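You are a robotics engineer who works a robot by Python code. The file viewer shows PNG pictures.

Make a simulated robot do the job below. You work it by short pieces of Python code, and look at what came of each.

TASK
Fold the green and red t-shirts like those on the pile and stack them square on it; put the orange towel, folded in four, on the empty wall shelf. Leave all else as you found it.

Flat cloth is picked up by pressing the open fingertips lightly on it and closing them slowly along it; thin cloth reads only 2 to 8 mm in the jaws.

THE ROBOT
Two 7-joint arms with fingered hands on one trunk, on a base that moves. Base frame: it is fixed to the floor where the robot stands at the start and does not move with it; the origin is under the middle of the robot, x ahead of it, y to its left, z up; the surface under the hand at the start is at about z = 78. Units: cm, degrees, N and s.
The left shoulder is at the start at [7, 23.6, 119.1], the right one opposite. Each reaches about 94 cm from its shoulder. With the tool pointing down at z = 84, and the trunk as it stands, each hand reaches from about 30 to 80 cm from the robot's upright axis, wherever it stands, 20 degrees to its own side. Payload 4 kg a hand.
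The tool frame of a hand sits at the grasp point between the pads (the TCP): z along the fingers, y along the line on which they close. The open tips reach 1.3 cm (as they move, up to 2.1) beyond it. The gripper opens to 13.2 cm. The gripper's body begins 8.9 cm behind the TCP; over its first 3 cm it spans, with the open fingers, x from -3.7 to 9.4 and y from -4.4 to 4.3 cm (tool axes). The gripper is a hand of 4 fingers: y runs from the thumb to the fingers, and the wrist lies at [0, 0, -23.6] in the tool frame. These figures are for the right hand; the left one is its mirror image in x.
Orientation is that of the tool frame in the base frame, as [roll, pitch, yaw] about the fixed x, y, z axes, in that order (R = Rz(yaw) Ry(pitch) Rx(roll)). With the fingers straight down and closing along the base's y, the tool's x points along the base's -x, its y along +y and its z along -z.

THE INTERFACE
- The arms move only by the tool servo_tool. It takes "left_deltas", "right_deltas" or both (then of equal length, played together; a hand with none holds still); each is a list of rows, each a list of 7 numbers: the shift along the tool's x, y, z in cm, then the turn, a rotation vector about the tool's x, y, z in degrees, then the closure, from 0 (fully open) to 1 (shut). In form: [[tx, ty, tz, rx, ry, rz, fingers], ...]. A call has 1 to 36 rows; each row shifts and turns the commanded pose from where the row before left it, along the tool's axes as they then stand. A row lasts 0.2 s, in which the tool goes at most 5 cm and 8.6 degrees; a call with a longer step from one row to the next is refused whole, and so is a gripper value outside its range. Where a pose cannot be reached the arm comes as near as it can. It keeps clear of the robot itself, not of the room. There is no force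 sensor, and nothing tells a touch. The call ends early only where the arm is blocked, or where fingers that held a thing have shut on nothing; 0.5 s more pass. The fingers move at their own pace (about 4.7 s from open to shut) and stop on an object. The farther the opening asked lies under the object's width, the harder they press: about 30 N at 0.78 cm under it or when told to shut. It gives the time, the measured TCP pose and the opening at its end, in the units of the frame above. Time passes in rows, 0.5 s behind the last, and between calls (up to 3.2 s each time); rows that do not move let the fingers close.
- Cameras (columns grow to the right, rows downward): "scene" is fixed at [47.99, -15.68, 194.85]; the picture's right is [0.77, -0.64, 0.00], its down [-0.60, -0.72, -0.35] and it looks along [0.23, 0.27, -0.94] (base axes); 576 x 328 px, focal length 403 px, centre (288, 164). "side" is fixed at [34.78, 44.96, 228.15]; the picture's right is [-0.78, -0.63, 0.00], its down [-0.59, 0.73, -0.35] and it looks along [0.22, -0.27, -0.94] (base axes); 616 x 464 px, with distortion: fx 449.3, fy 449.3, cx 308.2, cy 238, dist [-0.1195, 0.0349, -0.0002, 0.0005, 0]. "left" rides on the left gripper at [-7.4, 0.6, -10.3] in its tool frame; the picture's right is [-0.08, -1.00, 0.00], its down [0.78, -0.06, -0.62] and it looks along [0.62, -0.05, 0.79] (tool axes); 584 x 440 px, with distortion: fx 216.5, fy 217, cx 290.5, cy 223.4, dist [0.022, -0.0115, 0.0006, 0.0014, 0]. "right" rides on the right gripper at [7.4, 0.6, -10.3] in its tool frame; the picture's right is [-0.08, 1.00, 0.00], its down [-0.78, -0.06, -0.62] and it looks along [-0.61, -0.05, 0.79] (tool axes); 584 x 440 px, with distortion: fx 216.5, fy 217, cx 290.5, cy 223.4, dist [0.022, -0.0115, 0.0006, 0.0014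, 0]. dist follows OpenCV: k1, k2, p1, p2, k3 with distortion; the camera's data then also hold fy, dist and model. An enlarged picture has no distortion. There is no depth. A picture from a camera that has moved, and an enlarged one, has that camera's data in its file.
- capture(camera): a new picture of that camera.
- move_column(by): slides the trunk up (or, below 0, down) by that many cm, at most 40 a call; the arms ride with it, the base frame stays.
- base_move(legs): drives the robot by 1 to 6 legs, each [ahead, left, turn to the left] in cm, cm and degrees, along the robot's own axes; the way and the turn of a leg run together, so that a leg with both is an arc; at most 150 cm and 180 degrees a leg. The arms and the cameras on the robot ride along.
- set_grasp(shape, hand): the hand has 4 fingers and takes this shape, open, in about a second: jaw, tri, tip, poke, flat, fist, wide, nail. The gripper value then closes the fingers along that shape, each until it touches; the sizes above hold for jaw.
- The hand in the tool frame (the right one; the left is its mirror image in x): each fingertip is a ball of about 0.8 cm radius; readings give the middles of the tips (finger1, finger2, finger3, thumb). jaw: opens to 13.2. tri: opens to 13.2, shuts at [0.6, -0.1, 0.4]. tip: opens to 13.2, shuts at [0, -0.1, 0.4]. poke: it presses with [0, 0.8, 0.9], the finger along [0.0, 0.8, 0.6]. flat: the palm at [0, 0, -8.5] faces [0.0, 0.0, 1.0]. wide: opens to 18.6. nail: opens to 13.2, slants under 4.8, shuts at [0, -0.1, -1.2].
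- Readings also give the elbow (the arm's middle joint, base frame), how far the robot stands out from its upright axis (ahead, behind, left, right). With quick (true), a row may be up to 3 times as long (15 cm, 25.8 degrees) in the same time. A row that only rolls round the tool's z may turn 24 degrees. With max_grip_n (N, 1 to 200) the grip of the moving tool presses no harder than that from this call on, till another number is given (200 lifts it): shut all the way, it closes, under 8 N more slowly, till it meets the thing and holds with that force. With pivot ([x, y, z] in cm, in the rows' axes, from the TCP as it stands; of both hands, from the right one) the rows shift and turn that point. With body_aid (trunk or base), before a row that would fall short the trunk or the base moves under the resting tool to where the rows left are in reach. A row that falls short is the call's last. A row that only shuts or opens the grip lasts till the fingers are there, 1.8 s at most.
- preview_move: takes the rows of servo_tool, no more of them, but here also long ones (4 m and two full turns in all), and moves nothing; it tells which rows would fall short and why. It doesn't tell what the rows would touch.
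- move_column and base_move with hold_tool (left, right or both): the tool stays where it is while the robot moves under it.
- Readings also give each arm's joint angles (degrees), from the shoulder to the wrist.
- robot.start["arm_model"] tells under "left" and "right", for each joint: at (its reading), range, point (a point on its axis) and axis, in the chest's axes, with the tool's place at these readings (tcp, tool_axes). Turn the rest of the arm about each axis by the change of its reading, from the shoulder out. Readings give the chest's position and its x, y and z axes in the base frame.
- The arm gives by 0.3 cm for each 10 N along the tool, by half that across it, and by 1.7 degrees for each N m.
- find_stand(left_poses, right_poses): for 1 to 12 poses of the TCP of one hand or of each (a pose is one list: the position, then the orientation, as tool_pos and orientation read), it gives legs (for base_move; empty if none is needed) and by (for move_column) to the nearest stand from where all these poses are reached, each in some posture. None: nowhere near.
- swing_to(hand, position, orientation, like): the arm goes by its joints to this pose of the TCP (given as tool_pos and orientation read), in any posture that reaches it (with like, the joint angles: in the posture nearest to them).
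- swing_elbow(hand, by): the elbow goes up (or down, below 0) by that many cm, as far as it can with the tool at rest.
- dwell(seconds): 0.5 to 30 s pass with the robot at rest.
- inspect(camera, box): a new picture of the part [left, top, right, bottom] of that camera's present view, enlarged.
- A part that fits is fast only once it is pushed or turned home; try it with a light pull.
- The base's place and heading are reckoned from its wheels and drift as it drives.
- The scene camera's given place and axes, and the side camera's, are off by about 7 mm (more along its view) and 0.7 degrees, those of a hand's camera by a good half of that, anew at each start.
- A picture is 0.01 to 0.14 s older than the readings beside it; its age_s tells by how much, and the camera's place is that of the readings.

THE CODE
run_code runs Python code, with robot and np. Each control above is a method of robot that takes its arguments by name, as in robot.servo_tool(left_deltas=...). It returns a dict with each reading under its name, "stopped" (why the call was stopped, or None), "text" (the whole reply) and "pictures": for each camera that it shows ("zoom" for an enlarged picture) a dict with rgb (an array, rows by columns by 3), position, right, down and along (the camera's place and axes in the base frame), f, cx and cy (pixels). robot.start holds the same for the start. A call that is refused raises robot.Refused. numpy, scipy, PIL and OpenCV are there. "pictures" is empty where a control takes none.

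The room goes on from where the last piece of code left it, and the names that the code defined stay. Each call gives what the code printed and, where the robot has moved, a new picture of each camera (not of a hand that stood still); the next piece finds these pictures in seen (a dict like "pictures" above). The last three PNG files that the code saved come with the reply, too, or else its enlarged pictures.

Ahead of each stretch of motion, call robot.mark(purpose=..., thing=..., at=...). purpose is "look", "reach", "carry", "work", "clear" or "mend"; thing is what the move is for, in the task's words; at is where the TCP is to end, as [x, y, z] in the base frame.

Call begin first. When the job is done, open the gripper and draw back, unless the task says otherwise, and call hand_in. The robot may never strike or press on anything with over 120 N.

Request:
begin()

```text
The code runs in /workdir/runs/start0.
time: 0.0
left_tool_pos: [34.17, 44.74, 95.49]
left_orientation: [179.9, -0.2, -179.5]
left_grip_width: 13.18
left_shape: jaw
left_fingertips: [[-2.32, 7.38, 0.5], [0.0, 7.35, 0.53], [2.38, 7.41, 0.49], [0.06, -7.63, 0.37]]
left_joint angles: [6.5, 118.8, -10.8, 130.6, -68.4, 19.1, -139.6]
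left_elbow: [8.21, 54.31, 135.6]
right_tool_pos: [52.79, 2.11, 96.85]
right_orientation: [-179.7, 0.0, 179.6]
right_grip_width: 13.18
right_shape: jaw
right_fingertips: [[2.29, 7.43, 0.55], [-0.02, 7.39, 0.53], [-2.2, 7.4, 0.45], [-0.03, -7.5, 0.39]]
right_joint angles: [118.8, 3.4, -114.2, 87.9, -68.9, 29.4, 84.3]
right_elbow: [38.1, -22.7, 134.81]
trunk travel left (down, up): [-67.0, 27.0]
robot x, y, heading: [0.0, 0.03, -0.1]
stands out: [57.0, 29.0, 63.0, 30.0]
chest position: [0.35, 0.24, 119.04]
chest axes: [[1.0, 0.0, -0.0029], [0.0, 1.0, -0.0019], [0.0029, 0.0019, 1.0]]
at 0 s; pictures: scene, right, left, side
```

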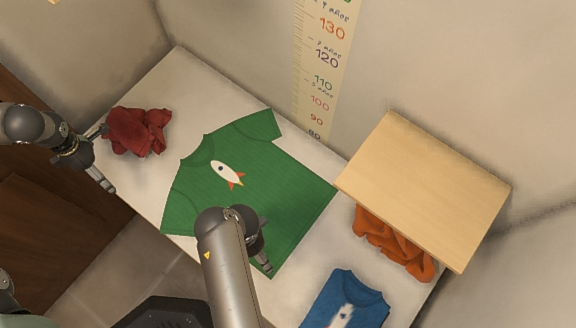

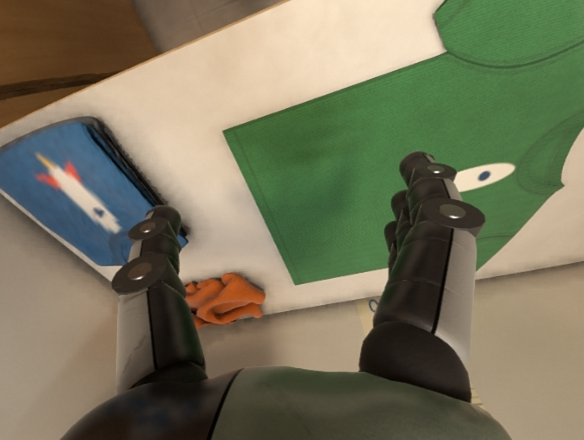

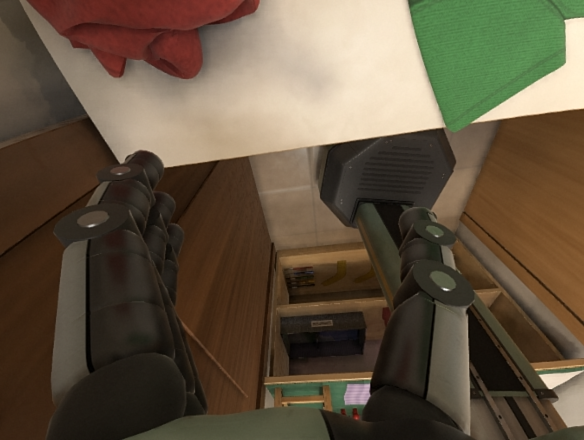

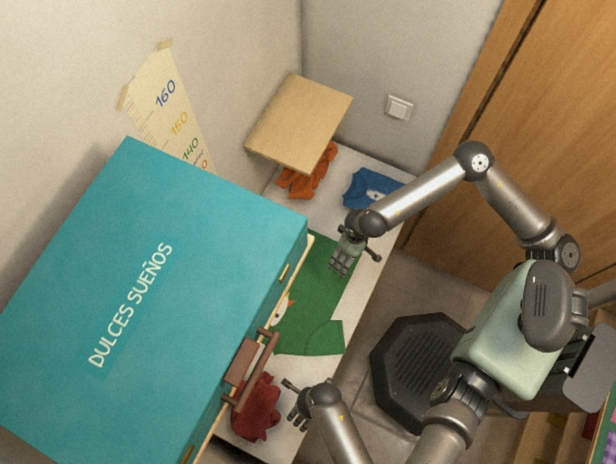

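```python
import numpy as np, cv2
from PIL import Image
print(robot.start.keys())
for k,v in robot.start['pictures'].items():
    print(k,{a:(b if a!='rgb' else b.shape) for a,b in v.items()})
print(robot.start['arm_model'])
def save(p,name,s=1):
    im=Image.fromarray(p['rgb'] if isinstance(p,dict) else p)
    if s!=1: im=im.resize((int(im.width*s),int(im.height*s)),Image.LANCZOS)
    im.save(name)
z1=robot.inspect(camera='scene',box=[270,180,470,328])['pictures']['zoom']
z2=robot.inspect(camera='scene',box=[70,30,350,290])['pictures']['zoom']
z3=robot.inspect(camera='side',box=[240,60,440,260])['pictures']['zoom']
for z in (z1,z2,z3): print({a:(b if a!='rgb' else b.shape) for a,b in z.items()})
save(z1,'a.png');save(z2,'b.png');save(z3,'c.png')
```

```text
dict_keys(['stopped', 'text', 'time', 'left_tool_pos', 'left_orientation', 'left_grip_width', 'left_shape', 'left_fingertips', 'left_joint angles', 'left_elbow', 'right_tool_pos', 'right_orientation', 'right_grip_width', 'right_shape', 'right_fingertips', 'right_joint angles', 'right_elbow', 'trunk travel left (down, up)', 'robot x, y, heading', 'stands out', 'chest position', 'chest axes', 'pictures', 'arm_model'])
scene {'position': array([ 47.99, -15.68, 194.85]), 'right': array([ 0.765, -0.644,  0.   ]), 'down': array([-0.6034, -0.7168, -0.3496]), 'along': array([ 0.2251,  0.2674, -0.9369]), 'f': 403.1, 'cx': 288.0, 'cy': 164.0, 'age_s': 0.038, 'rgb': (328, 576, 3)}
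right {'position': array([ 45.44,   2.86, 107.2 ]), 'right': array([ 0.0861,  0.9963, -0.0047]), 'down': array([ 0.785 , -0.0649,  0.6161]), 'along': array([ 0.6135, -0.0567, -0.7876]), 'f': 216.5, 'cx': 290.5, 'cy': 223.4, 'fy': 217.0, 'dist': array([ 0.022 , -0.0115,  0.0006,  0.0014,  0.    ]), 'model': 'radial', 'age_s': 0.027, 'rgb': (440, 584, 3)}
left {'position': array([ 41.6 ,  45.41, 105.84]), 'right': array([ 0.0856, -0.9963, -0.0029]), 'down': array([-0.7811, -0.0689,  0.6206]), 'along': array([-0.6186, -0.0508, -0.7842]), 'f': 216.5, 'cx': 290.5, 'cy': 223.4, 'fy': 217.0, 'dist': array([ 0.022 , -0.0115,  0.0006,  0.0014,  0.    ]), 'model': 'radial', 'age_s': 0.048, 'rgb': (440, 584, 3)}
side {'position': array([ 34.78,  44.96, 228.15]), 'right': array([-0.7801, -0.6257,  0.    ]), 'down': array([-0.5867,  0.7315, -0.3476]), 'along': array([ 0.2174, -0.2711, -0.9377]), 'f': 449.3, 'cx': 308.2, 'cy': 238.0, 'fy': 449.3, 'dist': array([-0.1195,  0.0349, -0.0002,  0.0005,  0.    ]), 'model': 'radial', 'age_s': 0.097, 'rgb': (464, 616, 3)}
{'left': {'at': [6.48, 118.83, -10.79, 130.65, -68.35, 19.09, -139.57], 'range': [[-66.0, 170.0], [-23.0, 147.0], [-147.0, 147.0], [2.0, 144.0], [-84.0, 84.0], [-115.0, 115.0], [-172.0, 172.0]], 'point': [[6.66, 16.0, 0.08], [6.66, 23.33, 0.09], [6.07, 32.45, 5.1], [7.84, 54.01, 16.63], [31.9, 42.23, 7.86], [33.56, 44.25, 0.46], [33.57, 44.28, -5.04]], 'axis': [[0.0, -1.0, -0.0019], [0.9933, -0.0002, 0.1157], [0.0558, -0.8751, -0.4807], [-0.0865, 0.4754, -0.8755], [-0.6057, -0.7229, -0.3327], [-0.7671, 0.6415, 0.0027], [-0.0017, -0.0063, 1.0]], 'slides': [False, False, False, False, False, False, False], 'tcp': [33.6, 44.4, -23.18], 'tool_axes': [[-1.0, -0.0092, -0.0018], [-0.0092, 0.9999, 0.0063], [0.0017, 0.0063, -1.0]]}, 'right':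 {'at': [118.85, 3.35, -114.17, 87.89, -68.93, 29.39, 84.3], 'range': [[-66.0, 170.0], [-23.0, 147.0], [-147.0, 147.0], [2.0, 144.0], [-84.0, 84.0], [-115.0, 115.0], [-172.0, 172.0]], 'point': [[6.66, -16.45, 0.02], [6.66, -23.77, 0.0], [15.75, -24.39, 5.05], [37.75, -22.97, 15.78], [48.22, 2.19, 8.58], [52.09, 1.77, 1.77], [52.13, 1.77, -3.73]], 'axis': [[0.0, -1.0, -0.0019], [0.485, 0.0016, -0.8745], [0.873, -0.0594, 0.4841], [-0.4216, 0.4072, 0.8102], [0.8634, -0.0928, 0.4959], [0.1071, 0.9943, -0.0003], [0.0059, -0.001, -1.0]], 'slides': [False, False, False, False, False, False, False], 'tcp': [52.23, 1.75, -21.87], 'tool_axes': [[-1.0, 0.0078, -0.0059], [0.0078, 1.0, -0.0009], [0.0059, -0.001, -1.0]]}}
{'position': array([ 47.99, -15.68, 194.85]), 'right': array([ 0.765, -0.644,  0.   ]), 'down': array([-0.6034, -0.7168, -0.3496]), 'along': array([ 0.2251,  0.2674, -0.9369]), 'f': 893.3, 'cx': 106.3, 'cy': -35.5, 'age_s': 0.038, 'rgb': (328, 576, 3)}
{'position': array([ 47.99, -15.68, 194.85]), 'right': array([ 0.765, -0.644,  0.   ]), 'down': array([-0.6034, -0.7168, -0.3496]), 'along': array([ 0.2251,  0.2674, -0.9369]), 'f': 508.5, 'cx': 363.3, 'cy': 169.0, 'age_s': 0.038, 'rgb': (328, 576, 3)}
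{'position': array([ 34.78,  44.96, 228.15]), 'right': array([-0.7801, -0.6257,  0.    ]), 'down': array([-0.5867,  0.7315, -0.3476]), 'along': array([ 0.2174, -0.2711, -0.9377]), 'f': 1010.7, 'cx': 233.9, 'cy': 411.9, 'age_s': 0.097, 'rgb': (462, 616, 3)}
at 0 s; pictures: a.png, b.png, c.png
```

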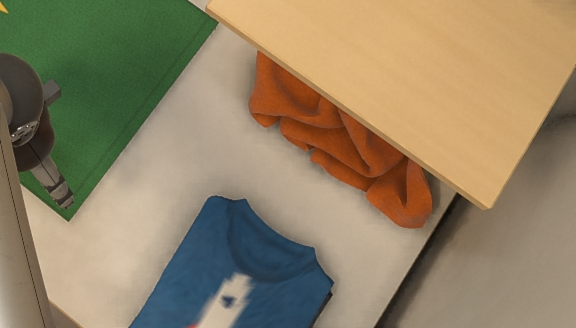

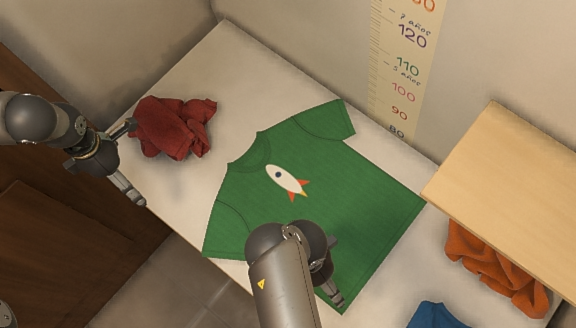

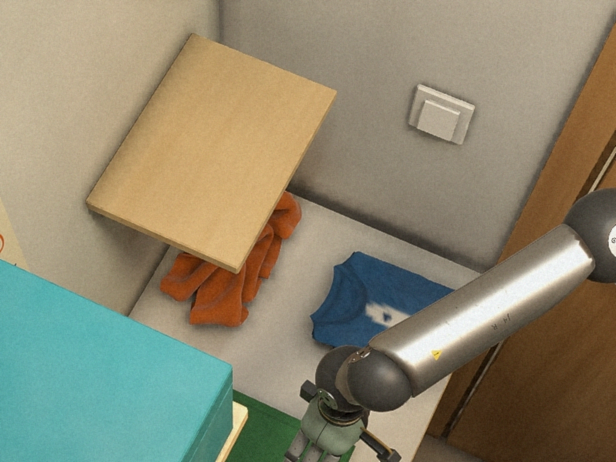

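```python
from scipy.spatial.transform import Rotation as Rot
def ray(p,u,v):
    f=p['f'];fy=p.get('fy',f)
    if 'dist' in p and p['dist'] is not None:
        K=np.array([[f,0,p['cx']],[0,fy,p['cy']],[0,0,1.]])
        x,y=cv2.undistortPoints(np.array([[[u,v]]],float),K,np.array(p['dist'],float))[0,0]
    else: x,y=(u-p['cx'])/f,(v-p['cy'])/fy
    d=x*np.array(p['right'])+y*np.array(p['down'])+np.array(p['along'])
    return np.array(p['position'],float),d/np.linalg.norm(d)
def onz(p,u,v,z=78):
    o,d=ray(p,u,v); return o+d*(z-o[2])/d[2]
def proj(p,P):
    P=np.asarray(P,float); d=P-np.array(p['position'])
    X=d@np.array(p['right']);Y=d@np.array(p['down']);Z=d@np.array(p['along'])
    Z=np.where(Z<0.1,0.1,Z)
    x=X/Z;y=Y/Z
    if 'dist' in p and p['dist'] is not None:
        k1,k2,p1,p2,k3=p['dist'];r2=x*x+y*y
        r2c=np.minimum(r2,3.2)
        s=1+k1*r2c+k2*r2c**2+k3*r2c**3
        x,y=x*s+2*p1*x*y+p2*(r2+2*x*x),y*s+p1*(r2+2*y*y)+2*p2*x*y
    return np.stack([p['f']*x+p['cx'],p.get('fy',p['f'])*y+p['cy']],-1)
def tri(*obs):
    A=np.zeros((3,3));b=np.zeros(3);R=[]
    for p,u,v in obs:
        o,d=ray(p,u,v);M=np.eye(3)-np.outer(d,d);A+=M;b+=M@o;R.append((o,M))
    X=np.linalg.solve(A,b)
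    return X.round(2),[round(float(np.linalg.norm(M@(X-o))),2) for o,M in R]
def ortho(p,xr=(25,100),yr=(-55,70),z=78,s=8,grid=True,name=None,step=10):
    # picture: up = +x, left = +y
    xs=xr[1]-(np.arange(int((xr[1]-xr[0])*s))+.5)/s; ys=yr[1]-(np.arange(int((yr[1]-yr[0])*s))+.5)/s
    X,Y=np.meshgrid(xs,ys,indexing='ij')
    uv=proj(p,np.stack([X,Y,np.full_like(X,z)],-1)).astype(np.float32)
    im=cv2.remap(p['rgb'],uv[...,0],uv[...,1],cv2.INTER_CUBIC)
    if grid:
        ov=im.copy()
        for x in range(int(np.ceil(xr[0]/step)*step),int(xr[1])+1,step):
            r=int((xr[1]-x)*s);cv2.line(ov,(0,r),(im.shape[1],r),(0,255,255),1)
        for y in range(int(np.ceil(yr[0]/step)*step),int(yr[1])+1,step):
            c=int((yr[1]-y)*s);cv2.line(ov,(c,0),(c,im.shape[0]),(0,255,255),1)
        im=cv2.addWeighted(ov,.35,im,.65,0)
        for x in range(int(np.ceil(xr[0]/step)*step),int(xr[1])+1,step):
            r=int((xr[1]-x)*s);cv2.putText(im,str(x),(2,r-2),0,.45,(255,255,0),1,cv2.LINE_AA)
        for y in range(int(np.ceil(yr[0]/step)*step),int(yr[1])+1,step):
            c=int((yr[1]-y)*s);cv2.putText(im,str(y),(c+2,12),0,.45,(255,255,0),1,cv2.LINE_AA)
    if name: Image.fromarray(im).save(name)
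    return im
S=robot.start['pictures']
ortho(S['scene'],name='a.png');ortho(S['right'],name='b.png');ortho(S['side'],name='c.png')
```

```text
at 0 s; pictures: a.png, b.png, c.png
```

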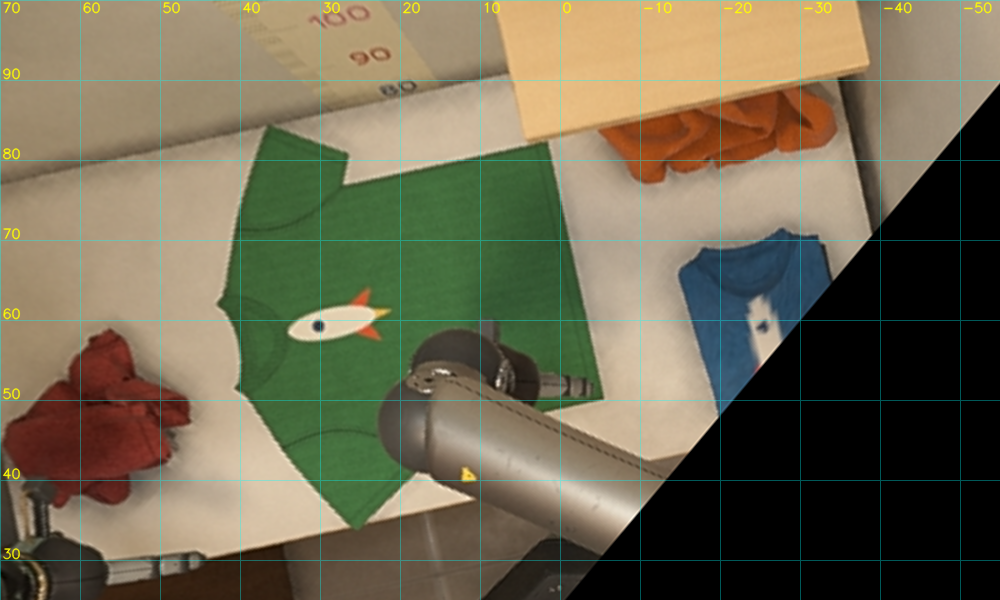

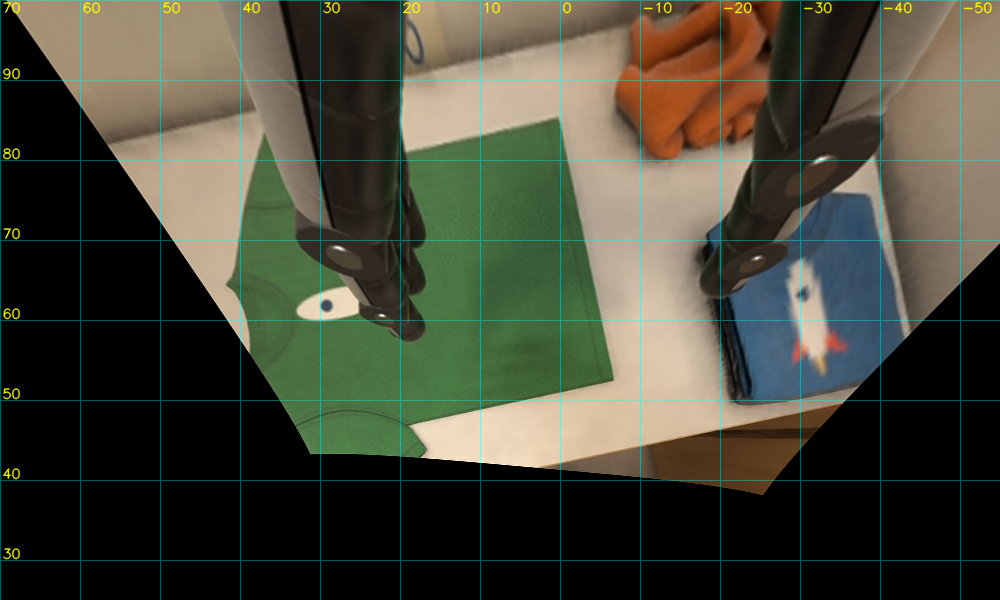

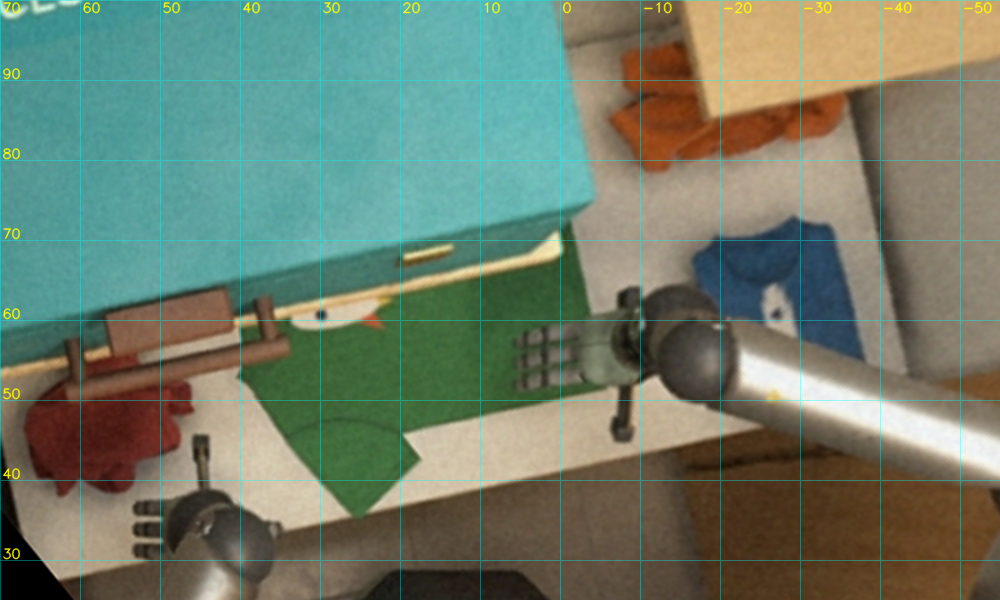

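```python
z1=robot.inspect(camera='right',box=[0,100,210,300])['pictures']['zoom']
z2=robot.inspect(camera='right',box=[70,105,200,255])['pictures']['zoom']
z3=robot.inspect(camera='scene',box=[290,258,400,328])['pictures']['zoom']
save(z1,'a.png',1.6);save(z2,'b.png',1.6);save(z3,'c.png',1.6)
ZP=(z1,z2,z3)
```

```text
at 0 s; pictures: a.png, b.png, c.png
```

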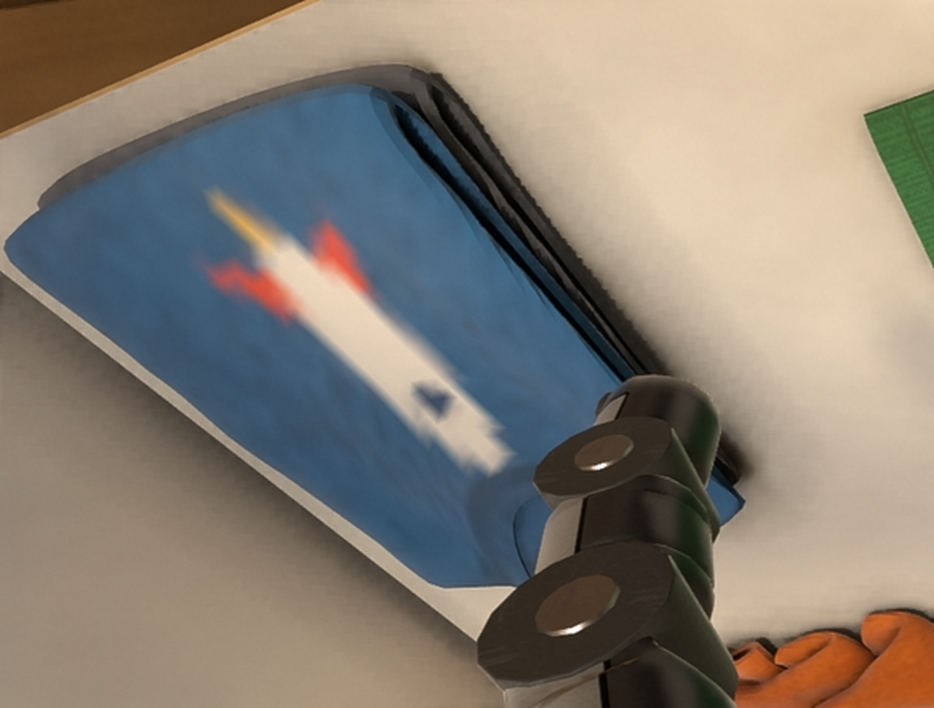

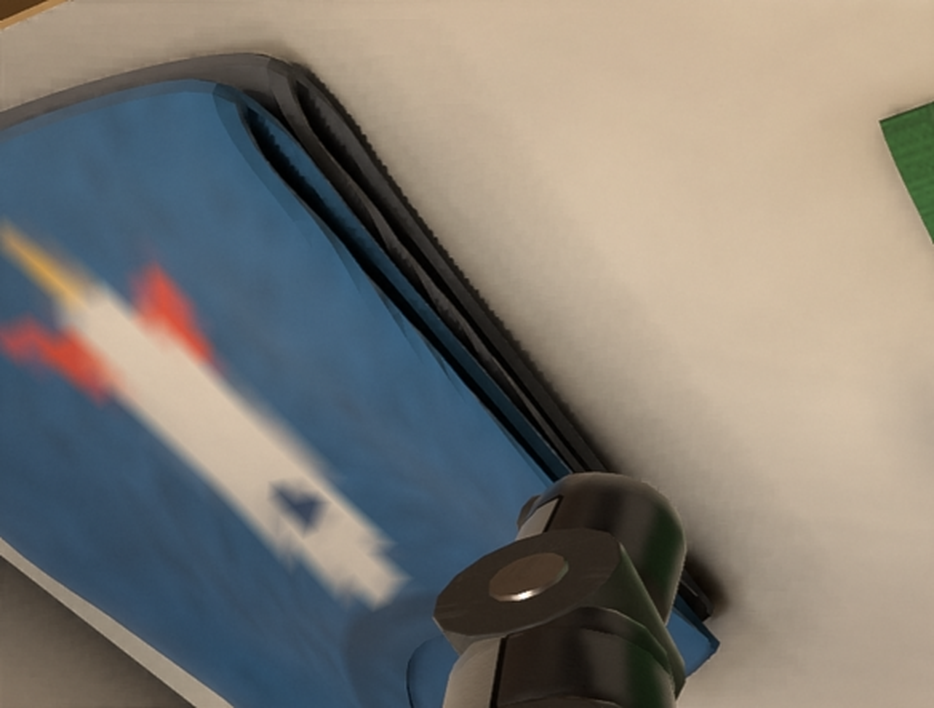

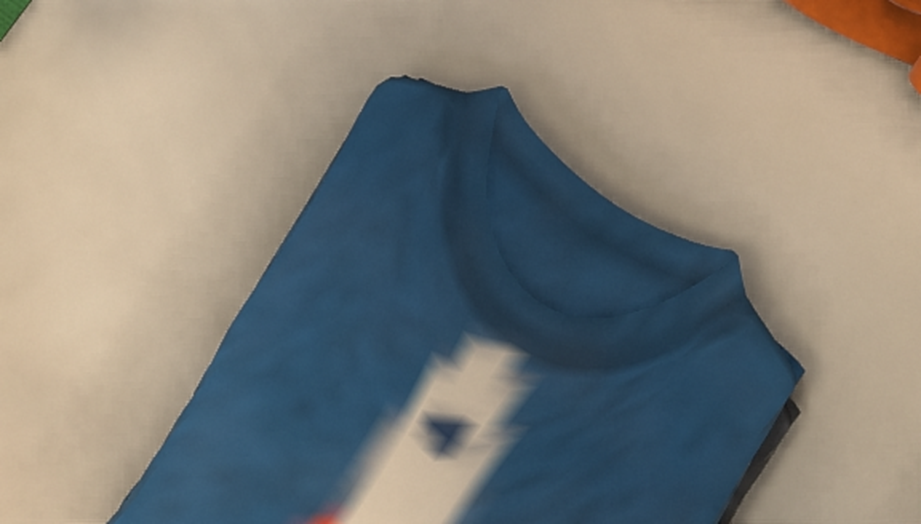

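```python
import time
za=robot.inspect(camera='scene',box=[320,95,530,285])['pictures']['zoom']
zb=robot.inspect(camera='side',box=[230,60,370,200])['pictures']['zoom']
zc=robot.inspect(camera='scene',box=[90,90,200,170])['pictures']['zoom']
save(za,'a.png',1.5);save(zb,'b.png',1.5);save(zc,'c.png',1.5)
```

```text
at 0 s; pictures: a.png, b.png, c.png
```

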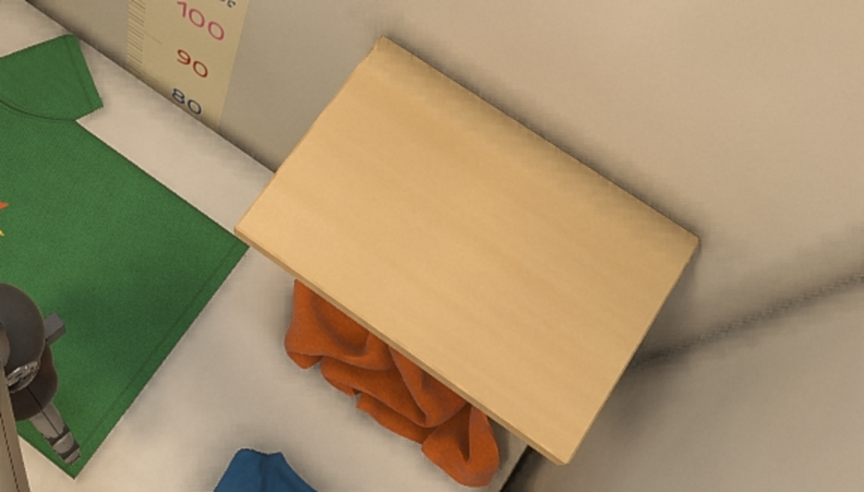

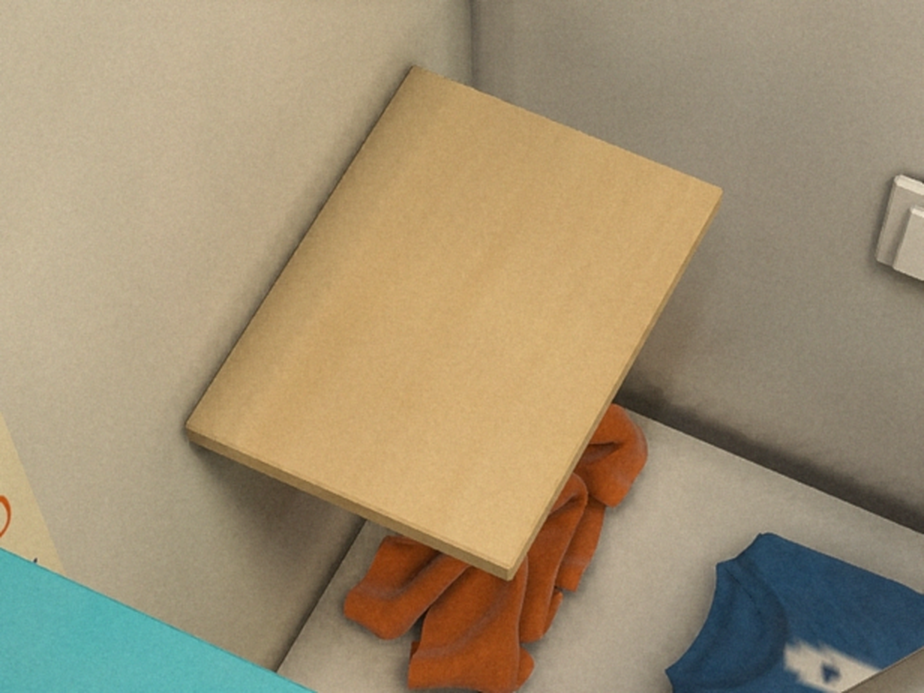

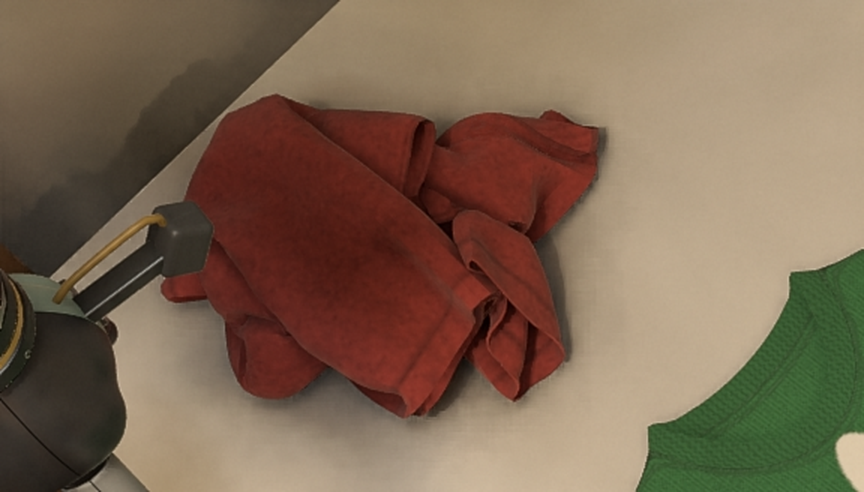

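```python
k=1.5
for n,a,b in [('FL',(235,229),(511,570)),('FR',(567,462),(722,189)),('BR',(699,238),(414,66)),('BL',(383,36),(186,427))]:
    print(n,tri((za,a[0]/k,a[1]/k),(zb,b[0]/k,b[1]/k)))
# green hem corners: scene + right
print('hem far',tri((za,249/k,245/k),(S['right'],296,285)))
print('hem near',tri((za,76/k,478/k),(S['right'],222,130)))
print('pile collar R',tri((ZP[2],737/1.6,252/1.6),(zb,719/k,563/k)))
print('pile collar L',tri((ZP[2],503/1.6,87/1.6),(zb,667/k,670/k)))
print('pile shoulder R',tri((ZP[2],803/1.6,371/1.6),(zb,766/k,534/k),(ZP[0],440/1.6,586/1.6)))
print('sleeve tip near', tri((S['scene'],161,232),(S['left'],452,132),(S['side'],341,354)))
print('rocket dot', tri((S['scene'],222,169),(S['right'],485,176),(S['side'],280,313)))
zd=robot.inspect(camera='scene',box=[0,0,120,70])['pictures']['zoom']
ze=robot.inspect(camera='side',box=[180,190,420,464])['pictures']['zoom']
zf=robot.inspect(camera='left',box=[20,0,300,190])['pictures']['zoom']
save(zd,'a.png',1);save(ze,'b.png',1.6);save(zf,'c.png',1.5)
```

```text
FL (array([ 71.65,  -2.41, 116.44]), [0.49, 0.49])
FR (array([ 77.89, -31.09, 117.05]), [0.45, 0.45])
BR (array([ 98.98, -26.53, 116.65]), [0.51, 0.51])
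BL (array([ 92.91,   2.21, 116.19]), [0.47, 0.47])
hem far (array([81.52,  0.9 , 80.86]), [0.2, 0.2])
hem near (array([50.89, -5.77, 81.7 ]), [0.68, 0.68])
pile collar R (array([ 71.26, -27.42,  82.05]), [0.42, 0.42])
pile collar L (array([ 68.89, -17.87,  81.85]), [0.48, 0.48])
pile shoulder R (array([ 70.08, -31.33,  83.  ]), [0.58, 0.17, 0.44])
sleeve tip near (array([35.18, 25.74, 78.13]), [1.09, 0.46, 0.98])
rocket dot (array([60.03, 28.48, 79.65]), [0.83, 1.07, 0.27])
at 0 s; pictures: a.png, b.png, c.png
```

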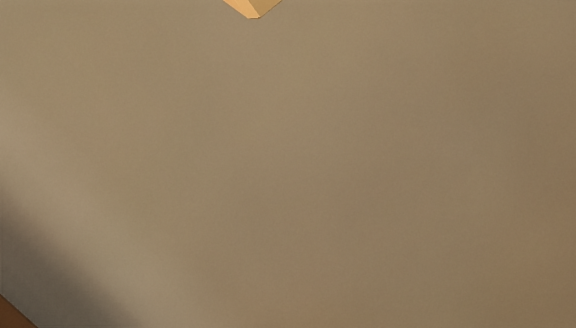

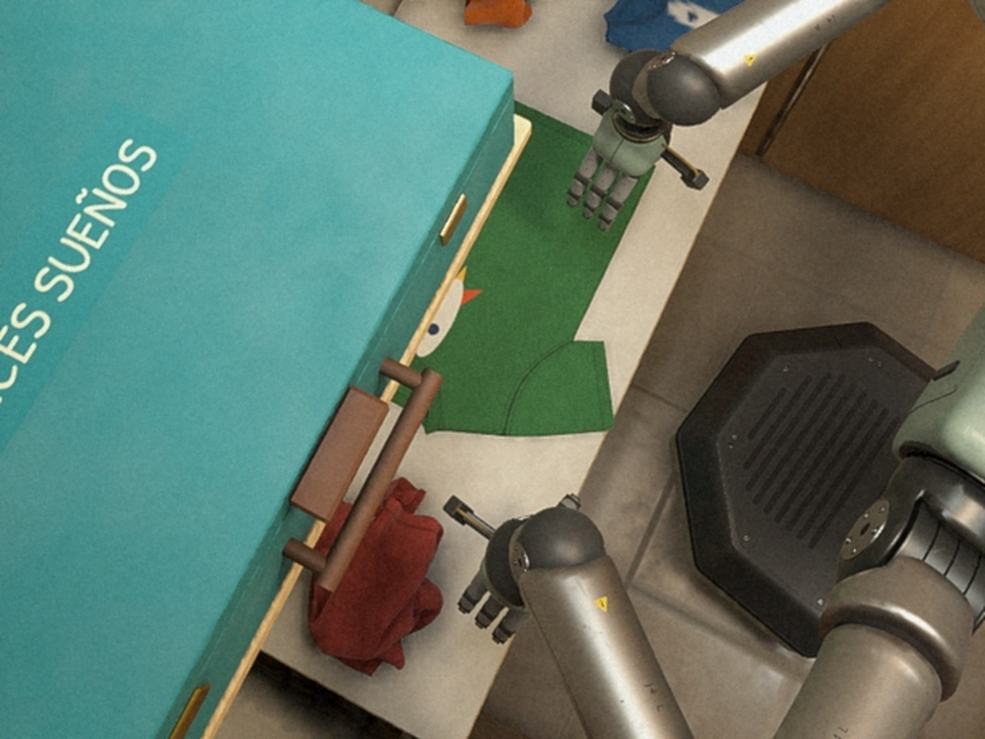

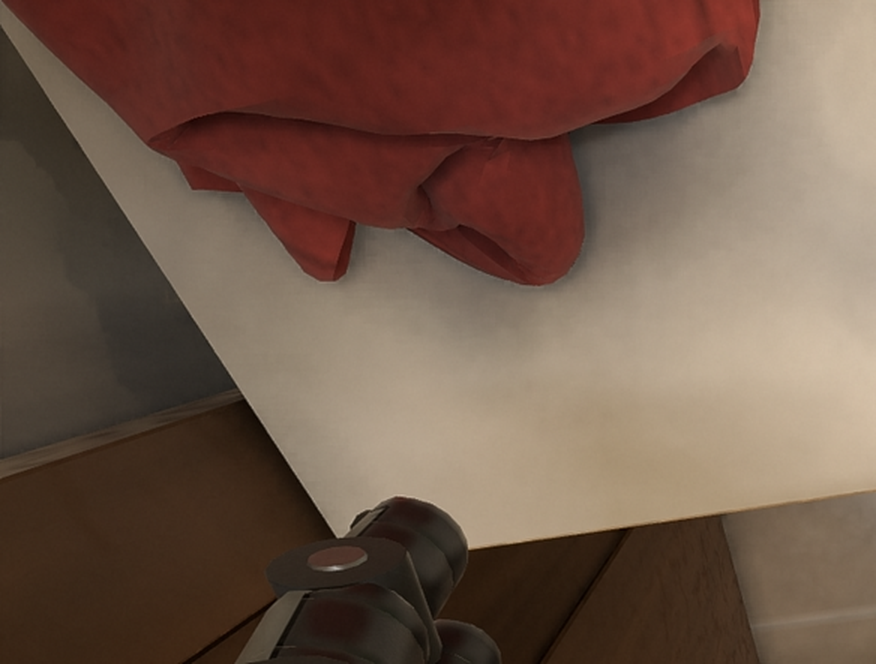

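```python
print('high shelf corner',tri((zd,256,17),(ze,531/1.6,122/1.6)))
TH=np.radians(11.9)
def ab(P):
    P=np.asarray(P,float);c,s=np.cos(TH),np.sin(TH)
    o=P.copy();o[...,0]=P[...,0]*c+P[...,1]*s;o[...,1]=-P[...,0]*s+P[...,1]*c;return o
def xy(P):
    P=np.asarray(P,float);c,s=np.cos(TH),np.sin(TH)
    o=P.copy();o[...,0]=P[...,0]*c-P[...,1]*s;o[...,1]=P[...,0]*s+P[...,1]*c;return o
def orthoT(p,ar=(30,100),br=(-60,62),z=78,s=8,grid=True,name=None,step=10):
    xs=ar[1]-(np.arange(int((ar[1]-ar[0])*s))+.5)/s; ys=br[1]-(np.arange(int((br[1]-br[0])*s))+.5)/s
    X,Y=np.meshgrid(xs,ys,indexing='ij')
    uv=proj(p,xy(np.stack([X,Y,np.full_like(X,z)],-1))).astype(np.float32)
    im=cv2.remap(p['rgb'],uv[...,0],uv[...,1],cv2.INTER_CUBIC)
    if grid:
        ov=im.copy()
        A=np.arange(np.ceil(ar[0]/step)*step,ar[1]+.1,step);B=np.arange(np.ceil(br[0]/step)*step,br[1]+.1,step)
        for x in A:
            r=int((ar[1]-x)*s);cv2.line(ov,(0,r),(im.shape[1],r),(0,255,255),1)
        for y in B:
            c=int((br[1]-y)*s);cv2.line(ov,(c,0),(c,im.shape[0]),(0,255,255),1)
        im=cv2.addWeighted(ov,.3,im,.7,0)
        for x in A:
            r=int((ar[1]-x)*s);cv2.putText(im,'%g'%x,(2,r-2),0,.45,(255,255,0),1,cv2.LINE_AA)
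        for y in B:
            c=int((br[1]-y)*s);cv2.putText(im,'%g'%y,(c+2,12),0,.45,(255,255,0),1,cv2.LINE_AA)
    if name: Image.fromarray(im).save(name)
    return im
orthoT(S['side'],(-110,110),(-110,110),z=0,s=4,name='a.png',step=20)
orthoT(S['left'],(-110,110),(-110,110),z=0,s=4,name='b.png',step=20)
orthoT(S['scene'],(-40,110),(-110,110),z=0,s=4,name='c.png',step=20)
r=robot.preview_move(right_deltas=[[0,0,5,0,0,0,0]])
print(r)
```

```text
high shelf corner (array([ 49.43,  24.5 , 160.35]), [0.49, 0.49])
{'stopped': None, 'text': 'every row is in reach\nright fingertips at the last pose, as now bent (base frame): [[50.4, 9.4, 91.4], [52.7, 9.4, 91.4], [55.0, 9.4, 91.4], [52.6, -5.5, 91.6]]', 'every row is in reach': '', 'right fingertips at the last pose, as now bent (base frame)': [[50.4, 9.4, 91.4], [52.7, 9.4, 91.4], [55.0, 9.4, 91.4], [52.6, -5.5, 91.6]], 'pictures': {}}
at 0 s; pictures: scene, side, a.png, b.png, c.png
```

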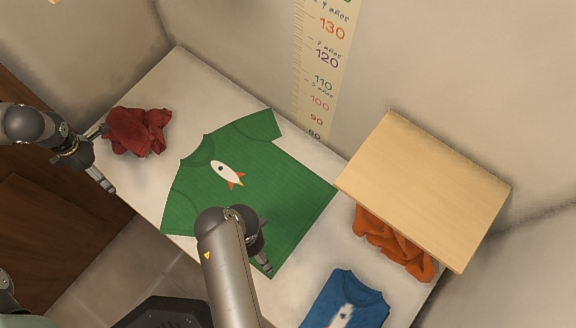

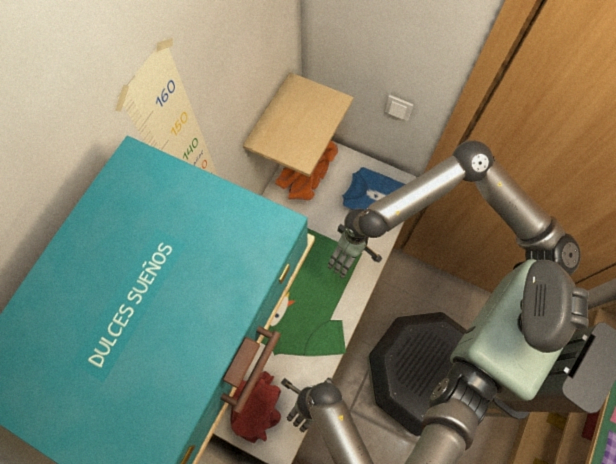

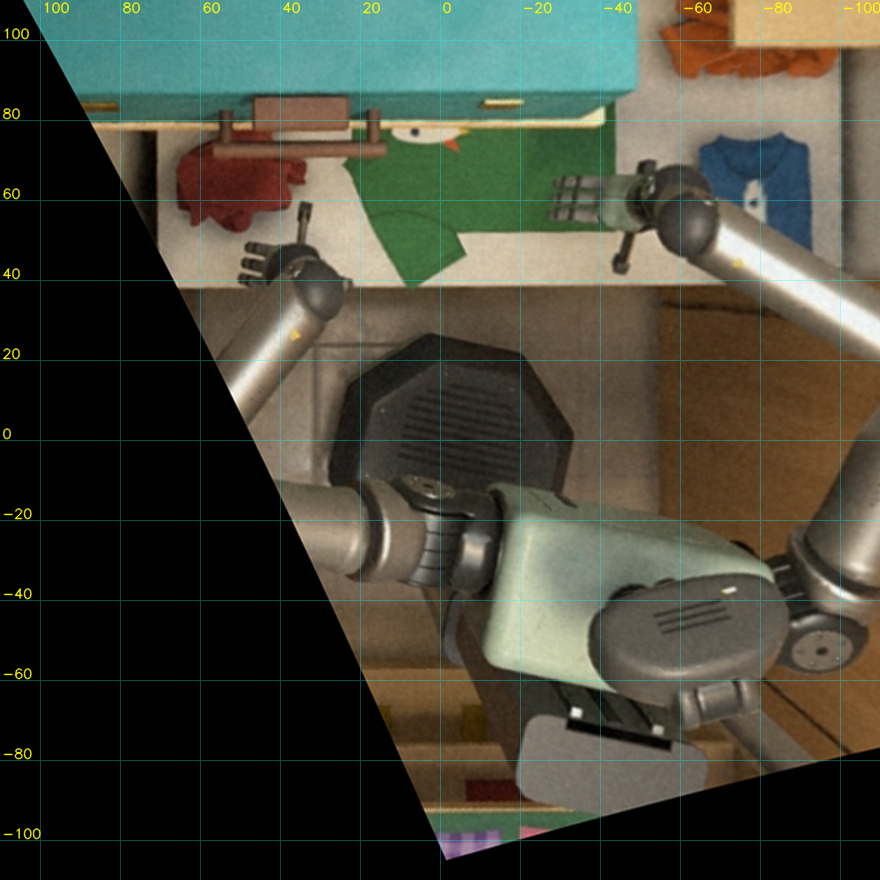

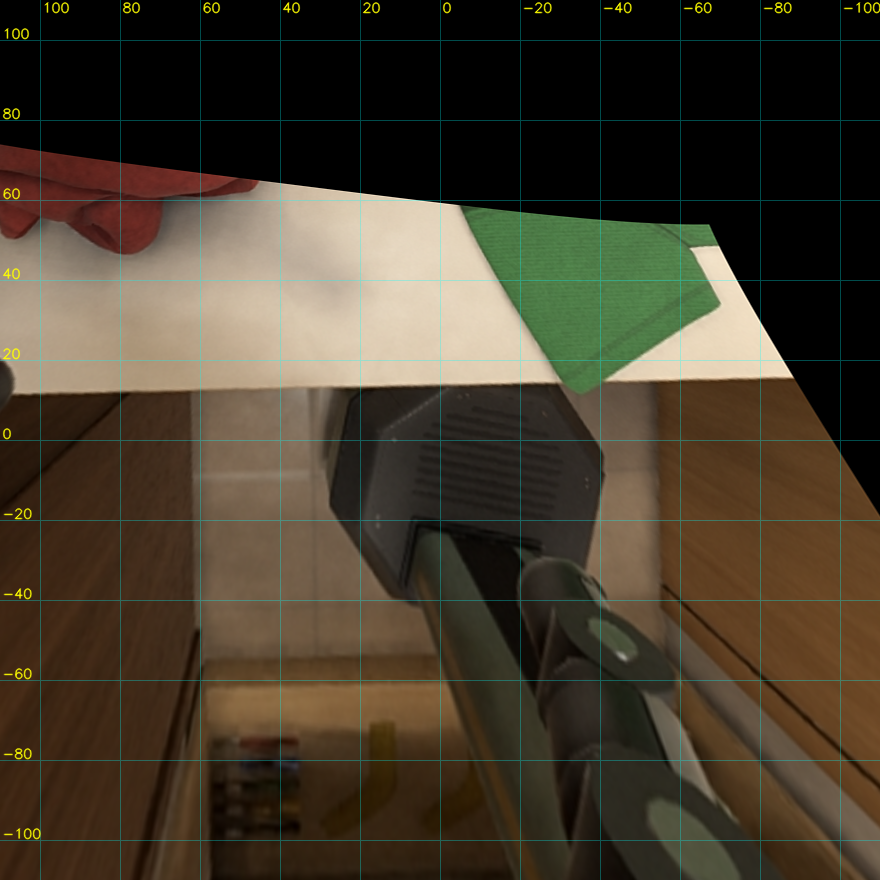

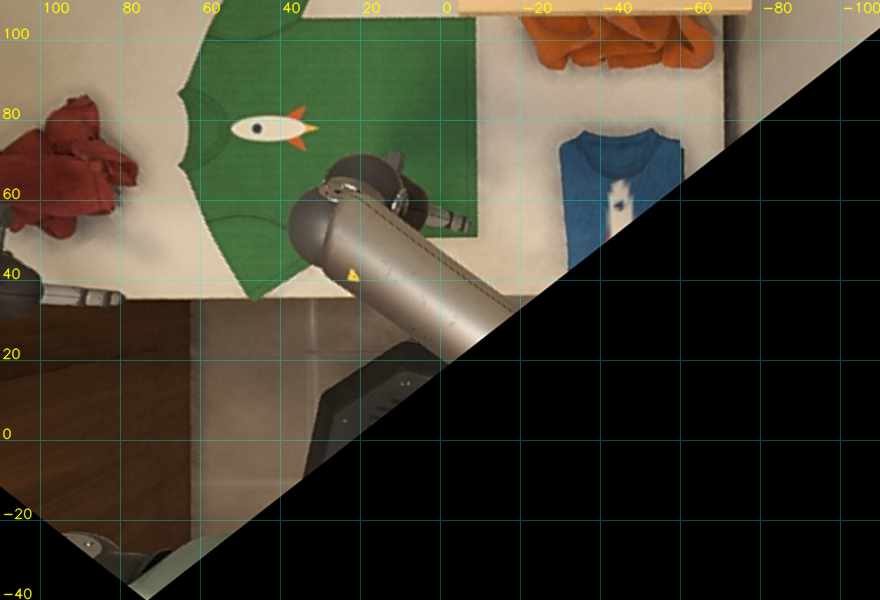

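```python
AM=robot.start['arm_model']
def chestT(st):
    return np.array(st['chest position'],float),np.array(st['chest axes'],float).T
def fk(hand,q,full=False):
    m=AM[hand];R=np.eye(3);t=np.zeros(3);pts=[];axs=[]
    for i in range(7):
        p=np.array(m['point'][i]);a=np.array(m['axis'][i]);a=a/np.linalg.norm(a)
        pts.append(R@p+t);axs.append(R@a)
        Ri=Rot.from_rotvec(a*np.radians(q[i]-m['at'][i])).as_matrix()
        t=R@(p-Ri@p)+t;R=R@Ri
    P=R@np.array(m['tcp'])+t;Rt=R@np.array(m['tool_axes']).T
    return (P,Rt,np.array(pts),np.array(axs)) if full else (P,Rt)
st=robot.start
cp,cR=chestT(st)
for h in ('left','right'):
    P,R,pts,axs=fk(h,st[h+'_joint angles'],True)
    print(h,cR@P+cp,Rot.from_matrix(cR@R).as_euler('xyz',degrees=True),cR@pts[3]+cp)
    P,R,pts,axs=fk(h,[0]*7,True)
    print(np.round(pts,1),np.round(axs,2),P.round(1),R.round(2))
print(robot.find_stand(right_poses=[[72,41,79,180,0,100]]))
print(robot.preview_move(right_deltas=[[-60,0,0,0,0,0,0.7]])['text'])
print(robot.preview_move(right_deltas=[[0,0,0,0,0,90,0.7]])['text'])
```

```text
left [33.88786162 44.62065672 95.682264  ] [ 1.79750047e+02 -7.30775249e-02 -1.79441424e+02] [  8.23424709  54.29035278 135.52861232]
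[[  6.7  16.    0.1]
 [  6.7  23.3   0.1]
 [  6.7  23.4 -10.3]
 [  9.9  23.4 -34.6]
 [  6.8  23.5 -62.7]
 [  6.9  23.5 -70.5]
 [  6.9  23.5 -76. ]] [[ 0. -1. -0.]
 [ 1.  0.  0.]
 [-0. -0.  1.]
 [-0. -1. -0.]
 [ 1. -0.  0.]
 [-0. -1. -0.]
 [-0. -0.  1.]] [  6.9  23.5 -94.1] [[ 0.  1.  0.]
 [ 1. -0.  0.]
 [ 0.  0. -1.]]
right [52.51382701  1.91588545 96.97027475] [-1.79856929e+02  1.09754945e-01  1.79518330e+02] [ 38.16074553 -22.73109766 134.72600031]
[[  6.7 -16.4   0. ]
 [  6.7 -23.8   0. ]
 [  6.7 -23.8 -10.4]
 [  9.9 -23.7 -34.7]
 [  6.9 -23.7 -62.7]
 [  6.9 -23.6 -70.6]
 [  6.9 -23.6 -76.1]] [[ 0. -1. -0.]
 [-1. -0. -0.]
 [ 0.  0. -1.]
 [-0. -1. -0.]
 [-1.  0. -0.]
 [-0. -1. -0.]
 [ 0.  0. -1.]] [  6.9 -23.6 -94.2] [[ 0.  1.  0.]
 [ 1. -0.  0.]
 [ 0.  0. -1.]]
{'stopped': None, 'text': 'legs: [[7.5, 30.0, 0.0], [0.0, 0.0, 30.0]]\nby: 0.0', 'legs': [[7.5, 30.0, 0.0], [0.0, 0.0, 30.0]], 'by': 0.0, 'pictures': {}}
right hand would fall short: row 1 (row 1: joint 3 at its end (1 is at the shoulder); short by 45.2 cm and 0.0 degrees; no clear posture reaches the last pose from here; it does with the base 45.0 cm ahead and 0.0 to the left; with body_aid the robot looks for a place from which the rows are in reach)
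right fingertips at the last pose, as now bent (base frame): [[110.4, 8.9, 96.5], [112.7, 8.9, 96.5], [115.0, 8.9, 96.5], [112.6, -6.0, 96.6]]
every row is in reach
right fingertips at the last pose, as now bent (base frame): [[60.1, 4.2, 96.4], [60.1, 1.9, 96.4], [60.1, -0.4, 96.4], [45.2, 2.1, 96.5]]
at 0 s; pictures: scene, side
```

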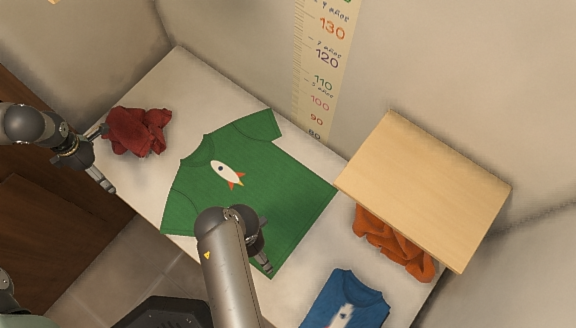

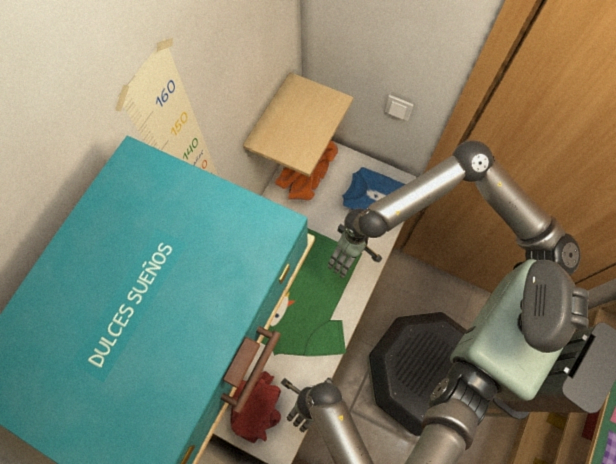

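```python
from scipy.optimize import least_squares
RT=Rot.from_euler('z',TH).as_matrix()   # table axes -> base axes
def toolR(yaw=0,tilt=0,tdir=0):
    # yaw: direction (deg, table frame) from thumb to fingers; tilt: fingers lean toward direction tdir (table frame)
    c,s=np.cos(np.radians(yaw)),np.sin(np.radians(yaw))
    y=np.array([c,s,0]);z=np.array([0,0,-1.]);R=np.stack([np.cross(y,z),y,z],1)
    d=np.array([np.cos(np.radians(tdir)),np.sin(np.radians(tdir)),0])
    Rt=Rot.from_rotvec(np.cross(z,d)*np.radians(tilt)).as_matrix()
    return RT@Rt@R
def jac(hand,q):
    P,R,pts,axs=fk(hand,q,True)
    return P,R,pts,np.concatenate([np.cross(axs,P-pts).T,axs.T*20],0)
def ik(hand,q0,P,R,cp,cR,it=60,bias=None):
    lo,hi=np.array(AM[hand]['range']).T
    Pc=cR.T@(P-cp);Rc=cR.T@R;q=np.array(q0,float)
    for i in range(it):
        p,r,pts,J=jac(hand,q)
        e=np.concatenate([Pc-p,20*Rot.from_matrix(Rc@r.T).as_rotvec()])
        if np.linalg.norm(e)<0.02: break
        W=np.ones(7)
        for _ in range(3):
            Jw=J*W;dq=np.degrees(W*(Jw.T@np.linalg.solve(Jw@Jw.T+0.5*np.eye(6),e)))
            bad=((q>=hi-.01)&(dq>0))|((q<=lo+.01)&(dq<0))
            if not bad.any(): break
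            W[bad]=0
        m=np.abs(dq).max()
        if m>15: dq*=15/m
        q=np.clip(q+dq,lo,hi)
    return q,np.linalg.norm(e),(pts@cR.T+cp)
def sols(hand,Pt,R,cp,cR=np.eye(3),n=40):
    lo,hi=np.array(AM[hand]['range']).T;out=[];rs=np.random.RandomState(0)
    for i in range(n):
        q,e,pts=ik(hand,lo+(hi-lo)*(.1+.8*rs.rand(7)),xy(Pt),R,cp,cR)
        if e<.1: out.append((q,ab(pts[3]),np.minimum(q-lo,hi-q).min()))
    out.sort(key=lambda o:o[1][2]);return out
np.set_printoptions(suppress=True,linewidth=160,precision=2)
for hz in (119,140):
  for h,Pt,R in [('left',[43,16.5,79],toolR(0)),('right',[51,-12.5,79],toolR(0)),('left',[38,16.5,130],toolR(0,20)),('right',[40,-12.5,124],toolR(0,20)),('left',[84,16.5,84],toolR(0,45))]:
    o=sols(h,Pt,R,np.array([.35,.24,hz]))
    print(hz,h,Pt,len(o))
    for q,e,m in o[::max(1,len(o)//4)]: print('    ',q.round(0),e.round(0),round(m))
```

```text
119 left [43, 16.5, 79] 6
     [ 76.  56. -92. 126. -84. -14. 171.] [ 38.  44. 114.] 0
     [ 77.  56. -92. 126. -83. -13. 171.] [ 38.  44. 114.] 1
     [  83.   56. -100.  126.  -80.  -12.  171.] [ 39.  44. 116.] 1
     [  83.   56. -100.  126.  -79.  -12.  171.] [ 39.  44. 116.] 1
     [  90.   55. -109.  127.  -75.  -11.  172.] [ 39.  43. 118.] 0
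     [  90.   55. -109.  127.  -75.  -11.  172.] [ 39.  43. 118.] 0
119 right [51, -12.5, 79] 5
     [ 81.  11. -93.  81. -84.  -8. 148.] [ 35. -35. 114.] 0
     [ 82.  11. -94.  82. -83.  -7. 148.] [ 35. -35. 114.] 1
     [ 85.  11. -99.  83. -79.  -3. 150.] [ 35. -35. 116.] 5
     [  89.   10. -105.   84.  -75.    1.  152.] [ 35. -35. 118.] 9
     [  91.   10. -108.   85.  -72.    3.  153.] [ 35. -35. 119.] 12
119 left [38, 16.5, 130] 6
     [ 15. 147.  45. 121. -78.  61. 165.] [ 10.  39. 149.] 0
     [ 15. 147.  45. 121. -78.  61. 165.] [ 10.  39. 149.] 0
     [ 15. 147.  45. 121. -78.  61. 165.] [ 10.  39. 149.] 0
     [ 15. 147.  45. 121. -78.  61. 165.] [ 10.  39. 149.] 0
     [ 15. 147.  45. 121. -78.  61. 165.] [ 10.  39. 149.] 0
     [ 15. 147.  45. 121. -78.  61. 165.] [ 10.  39. 149.] 0
119 right [40, -12.5, 124] 4
     [149.  23. -92. 111. -84.  39. 170.] [ 17. -38. 147.] 0
     [149.  23. -92. 111. -84.  39. 170.] [ 17. -38. 147.] 0
     [149.  23. -93. 111. -84.  39. 170.] [ 17. -38. 148.] 0
     [151.  23. -95. 111. -82.  40. 170.] [ 16. -38. 148.] 2
119 left [84, 16.5, 84] 24
     [ 32.   2.   5.  78.  12. -65.  -6.] [33. 19. 91.] 25
     [ 34.  20. -11.  77. -20. -63.  41.] [34. 28. 93.] 43
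     [ 39.  29. -24.  76. -33. -58.  65.] [36. 33. 97.] 51
     [ 48.  37. -41.  75. -39. -51.  84.] [ 38.  35. 101.] 45
140 left [43, 16.5, 79] 14
     [ -4.  -3.  19.  95. -75. -92.  68.] [ 12.  20. 105.] 9
     [ -7.  -3.  15.  99. -55. -91.  52.] [ 10.  21. 105.] 20
     [-11.  -2.   8. 102. -21. -91.  25.] [  8.  22. 105.] 21
     [ 34.  47. -69.  97. -68. -37. 137.] [ 32.  41. 119.] 16
     [ 48.  48. -90.  98. -60. -30. 143.] [ 35.  41. 123.] 24
140 right [51, -12.5, 79] 17
     [ 18.  -8. -24.  65.  -6. -86.  19.] [ 17. -21. 109.] 15
     [ 27.  -4. -26.  57. -51. -79.  64.] [ 21. -25. 111.] 19
     [ 23. -23. -14.  53.  61. -73. -49.] [ 20. -14. 112.] 0
     [ 49.   3. -71.  48. -70. -39. 109.] [ 29. -29. 118.] 14
     [ 61.   3. -98.  51. -64. -17. 125.] [ 32. -29. 123.] 20
140 left [38, 16.5, 130] 0
140 right [40, -12.5, 124] 2
     [ 118.   23.  -89.  132.  -84.    8. -171.] [ 28. -41. 156.] 0
     [ 139.   20. -110.  134.  -60.   12. -168.] [ 23. -38. 165.] 4
140 left [84, 16.5, 84] 24
     [ 34.   4.   3.  41.   4. -30.   4.] [ 34.  20. 113.] 27
     [ 37.  -6.  28.  41.  10. -27. -25.] [ 34.  15. 114.] 17
     [ 39.  19. -39.  41.  -6. -30.  52.] [ 36.  26. 116.] 39
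     [ 53.  26. -82.  40. -12. -24.  94.] [ 40.  28. 121.] 38
at 0 s; pictures: none, as the robot has not moved
```

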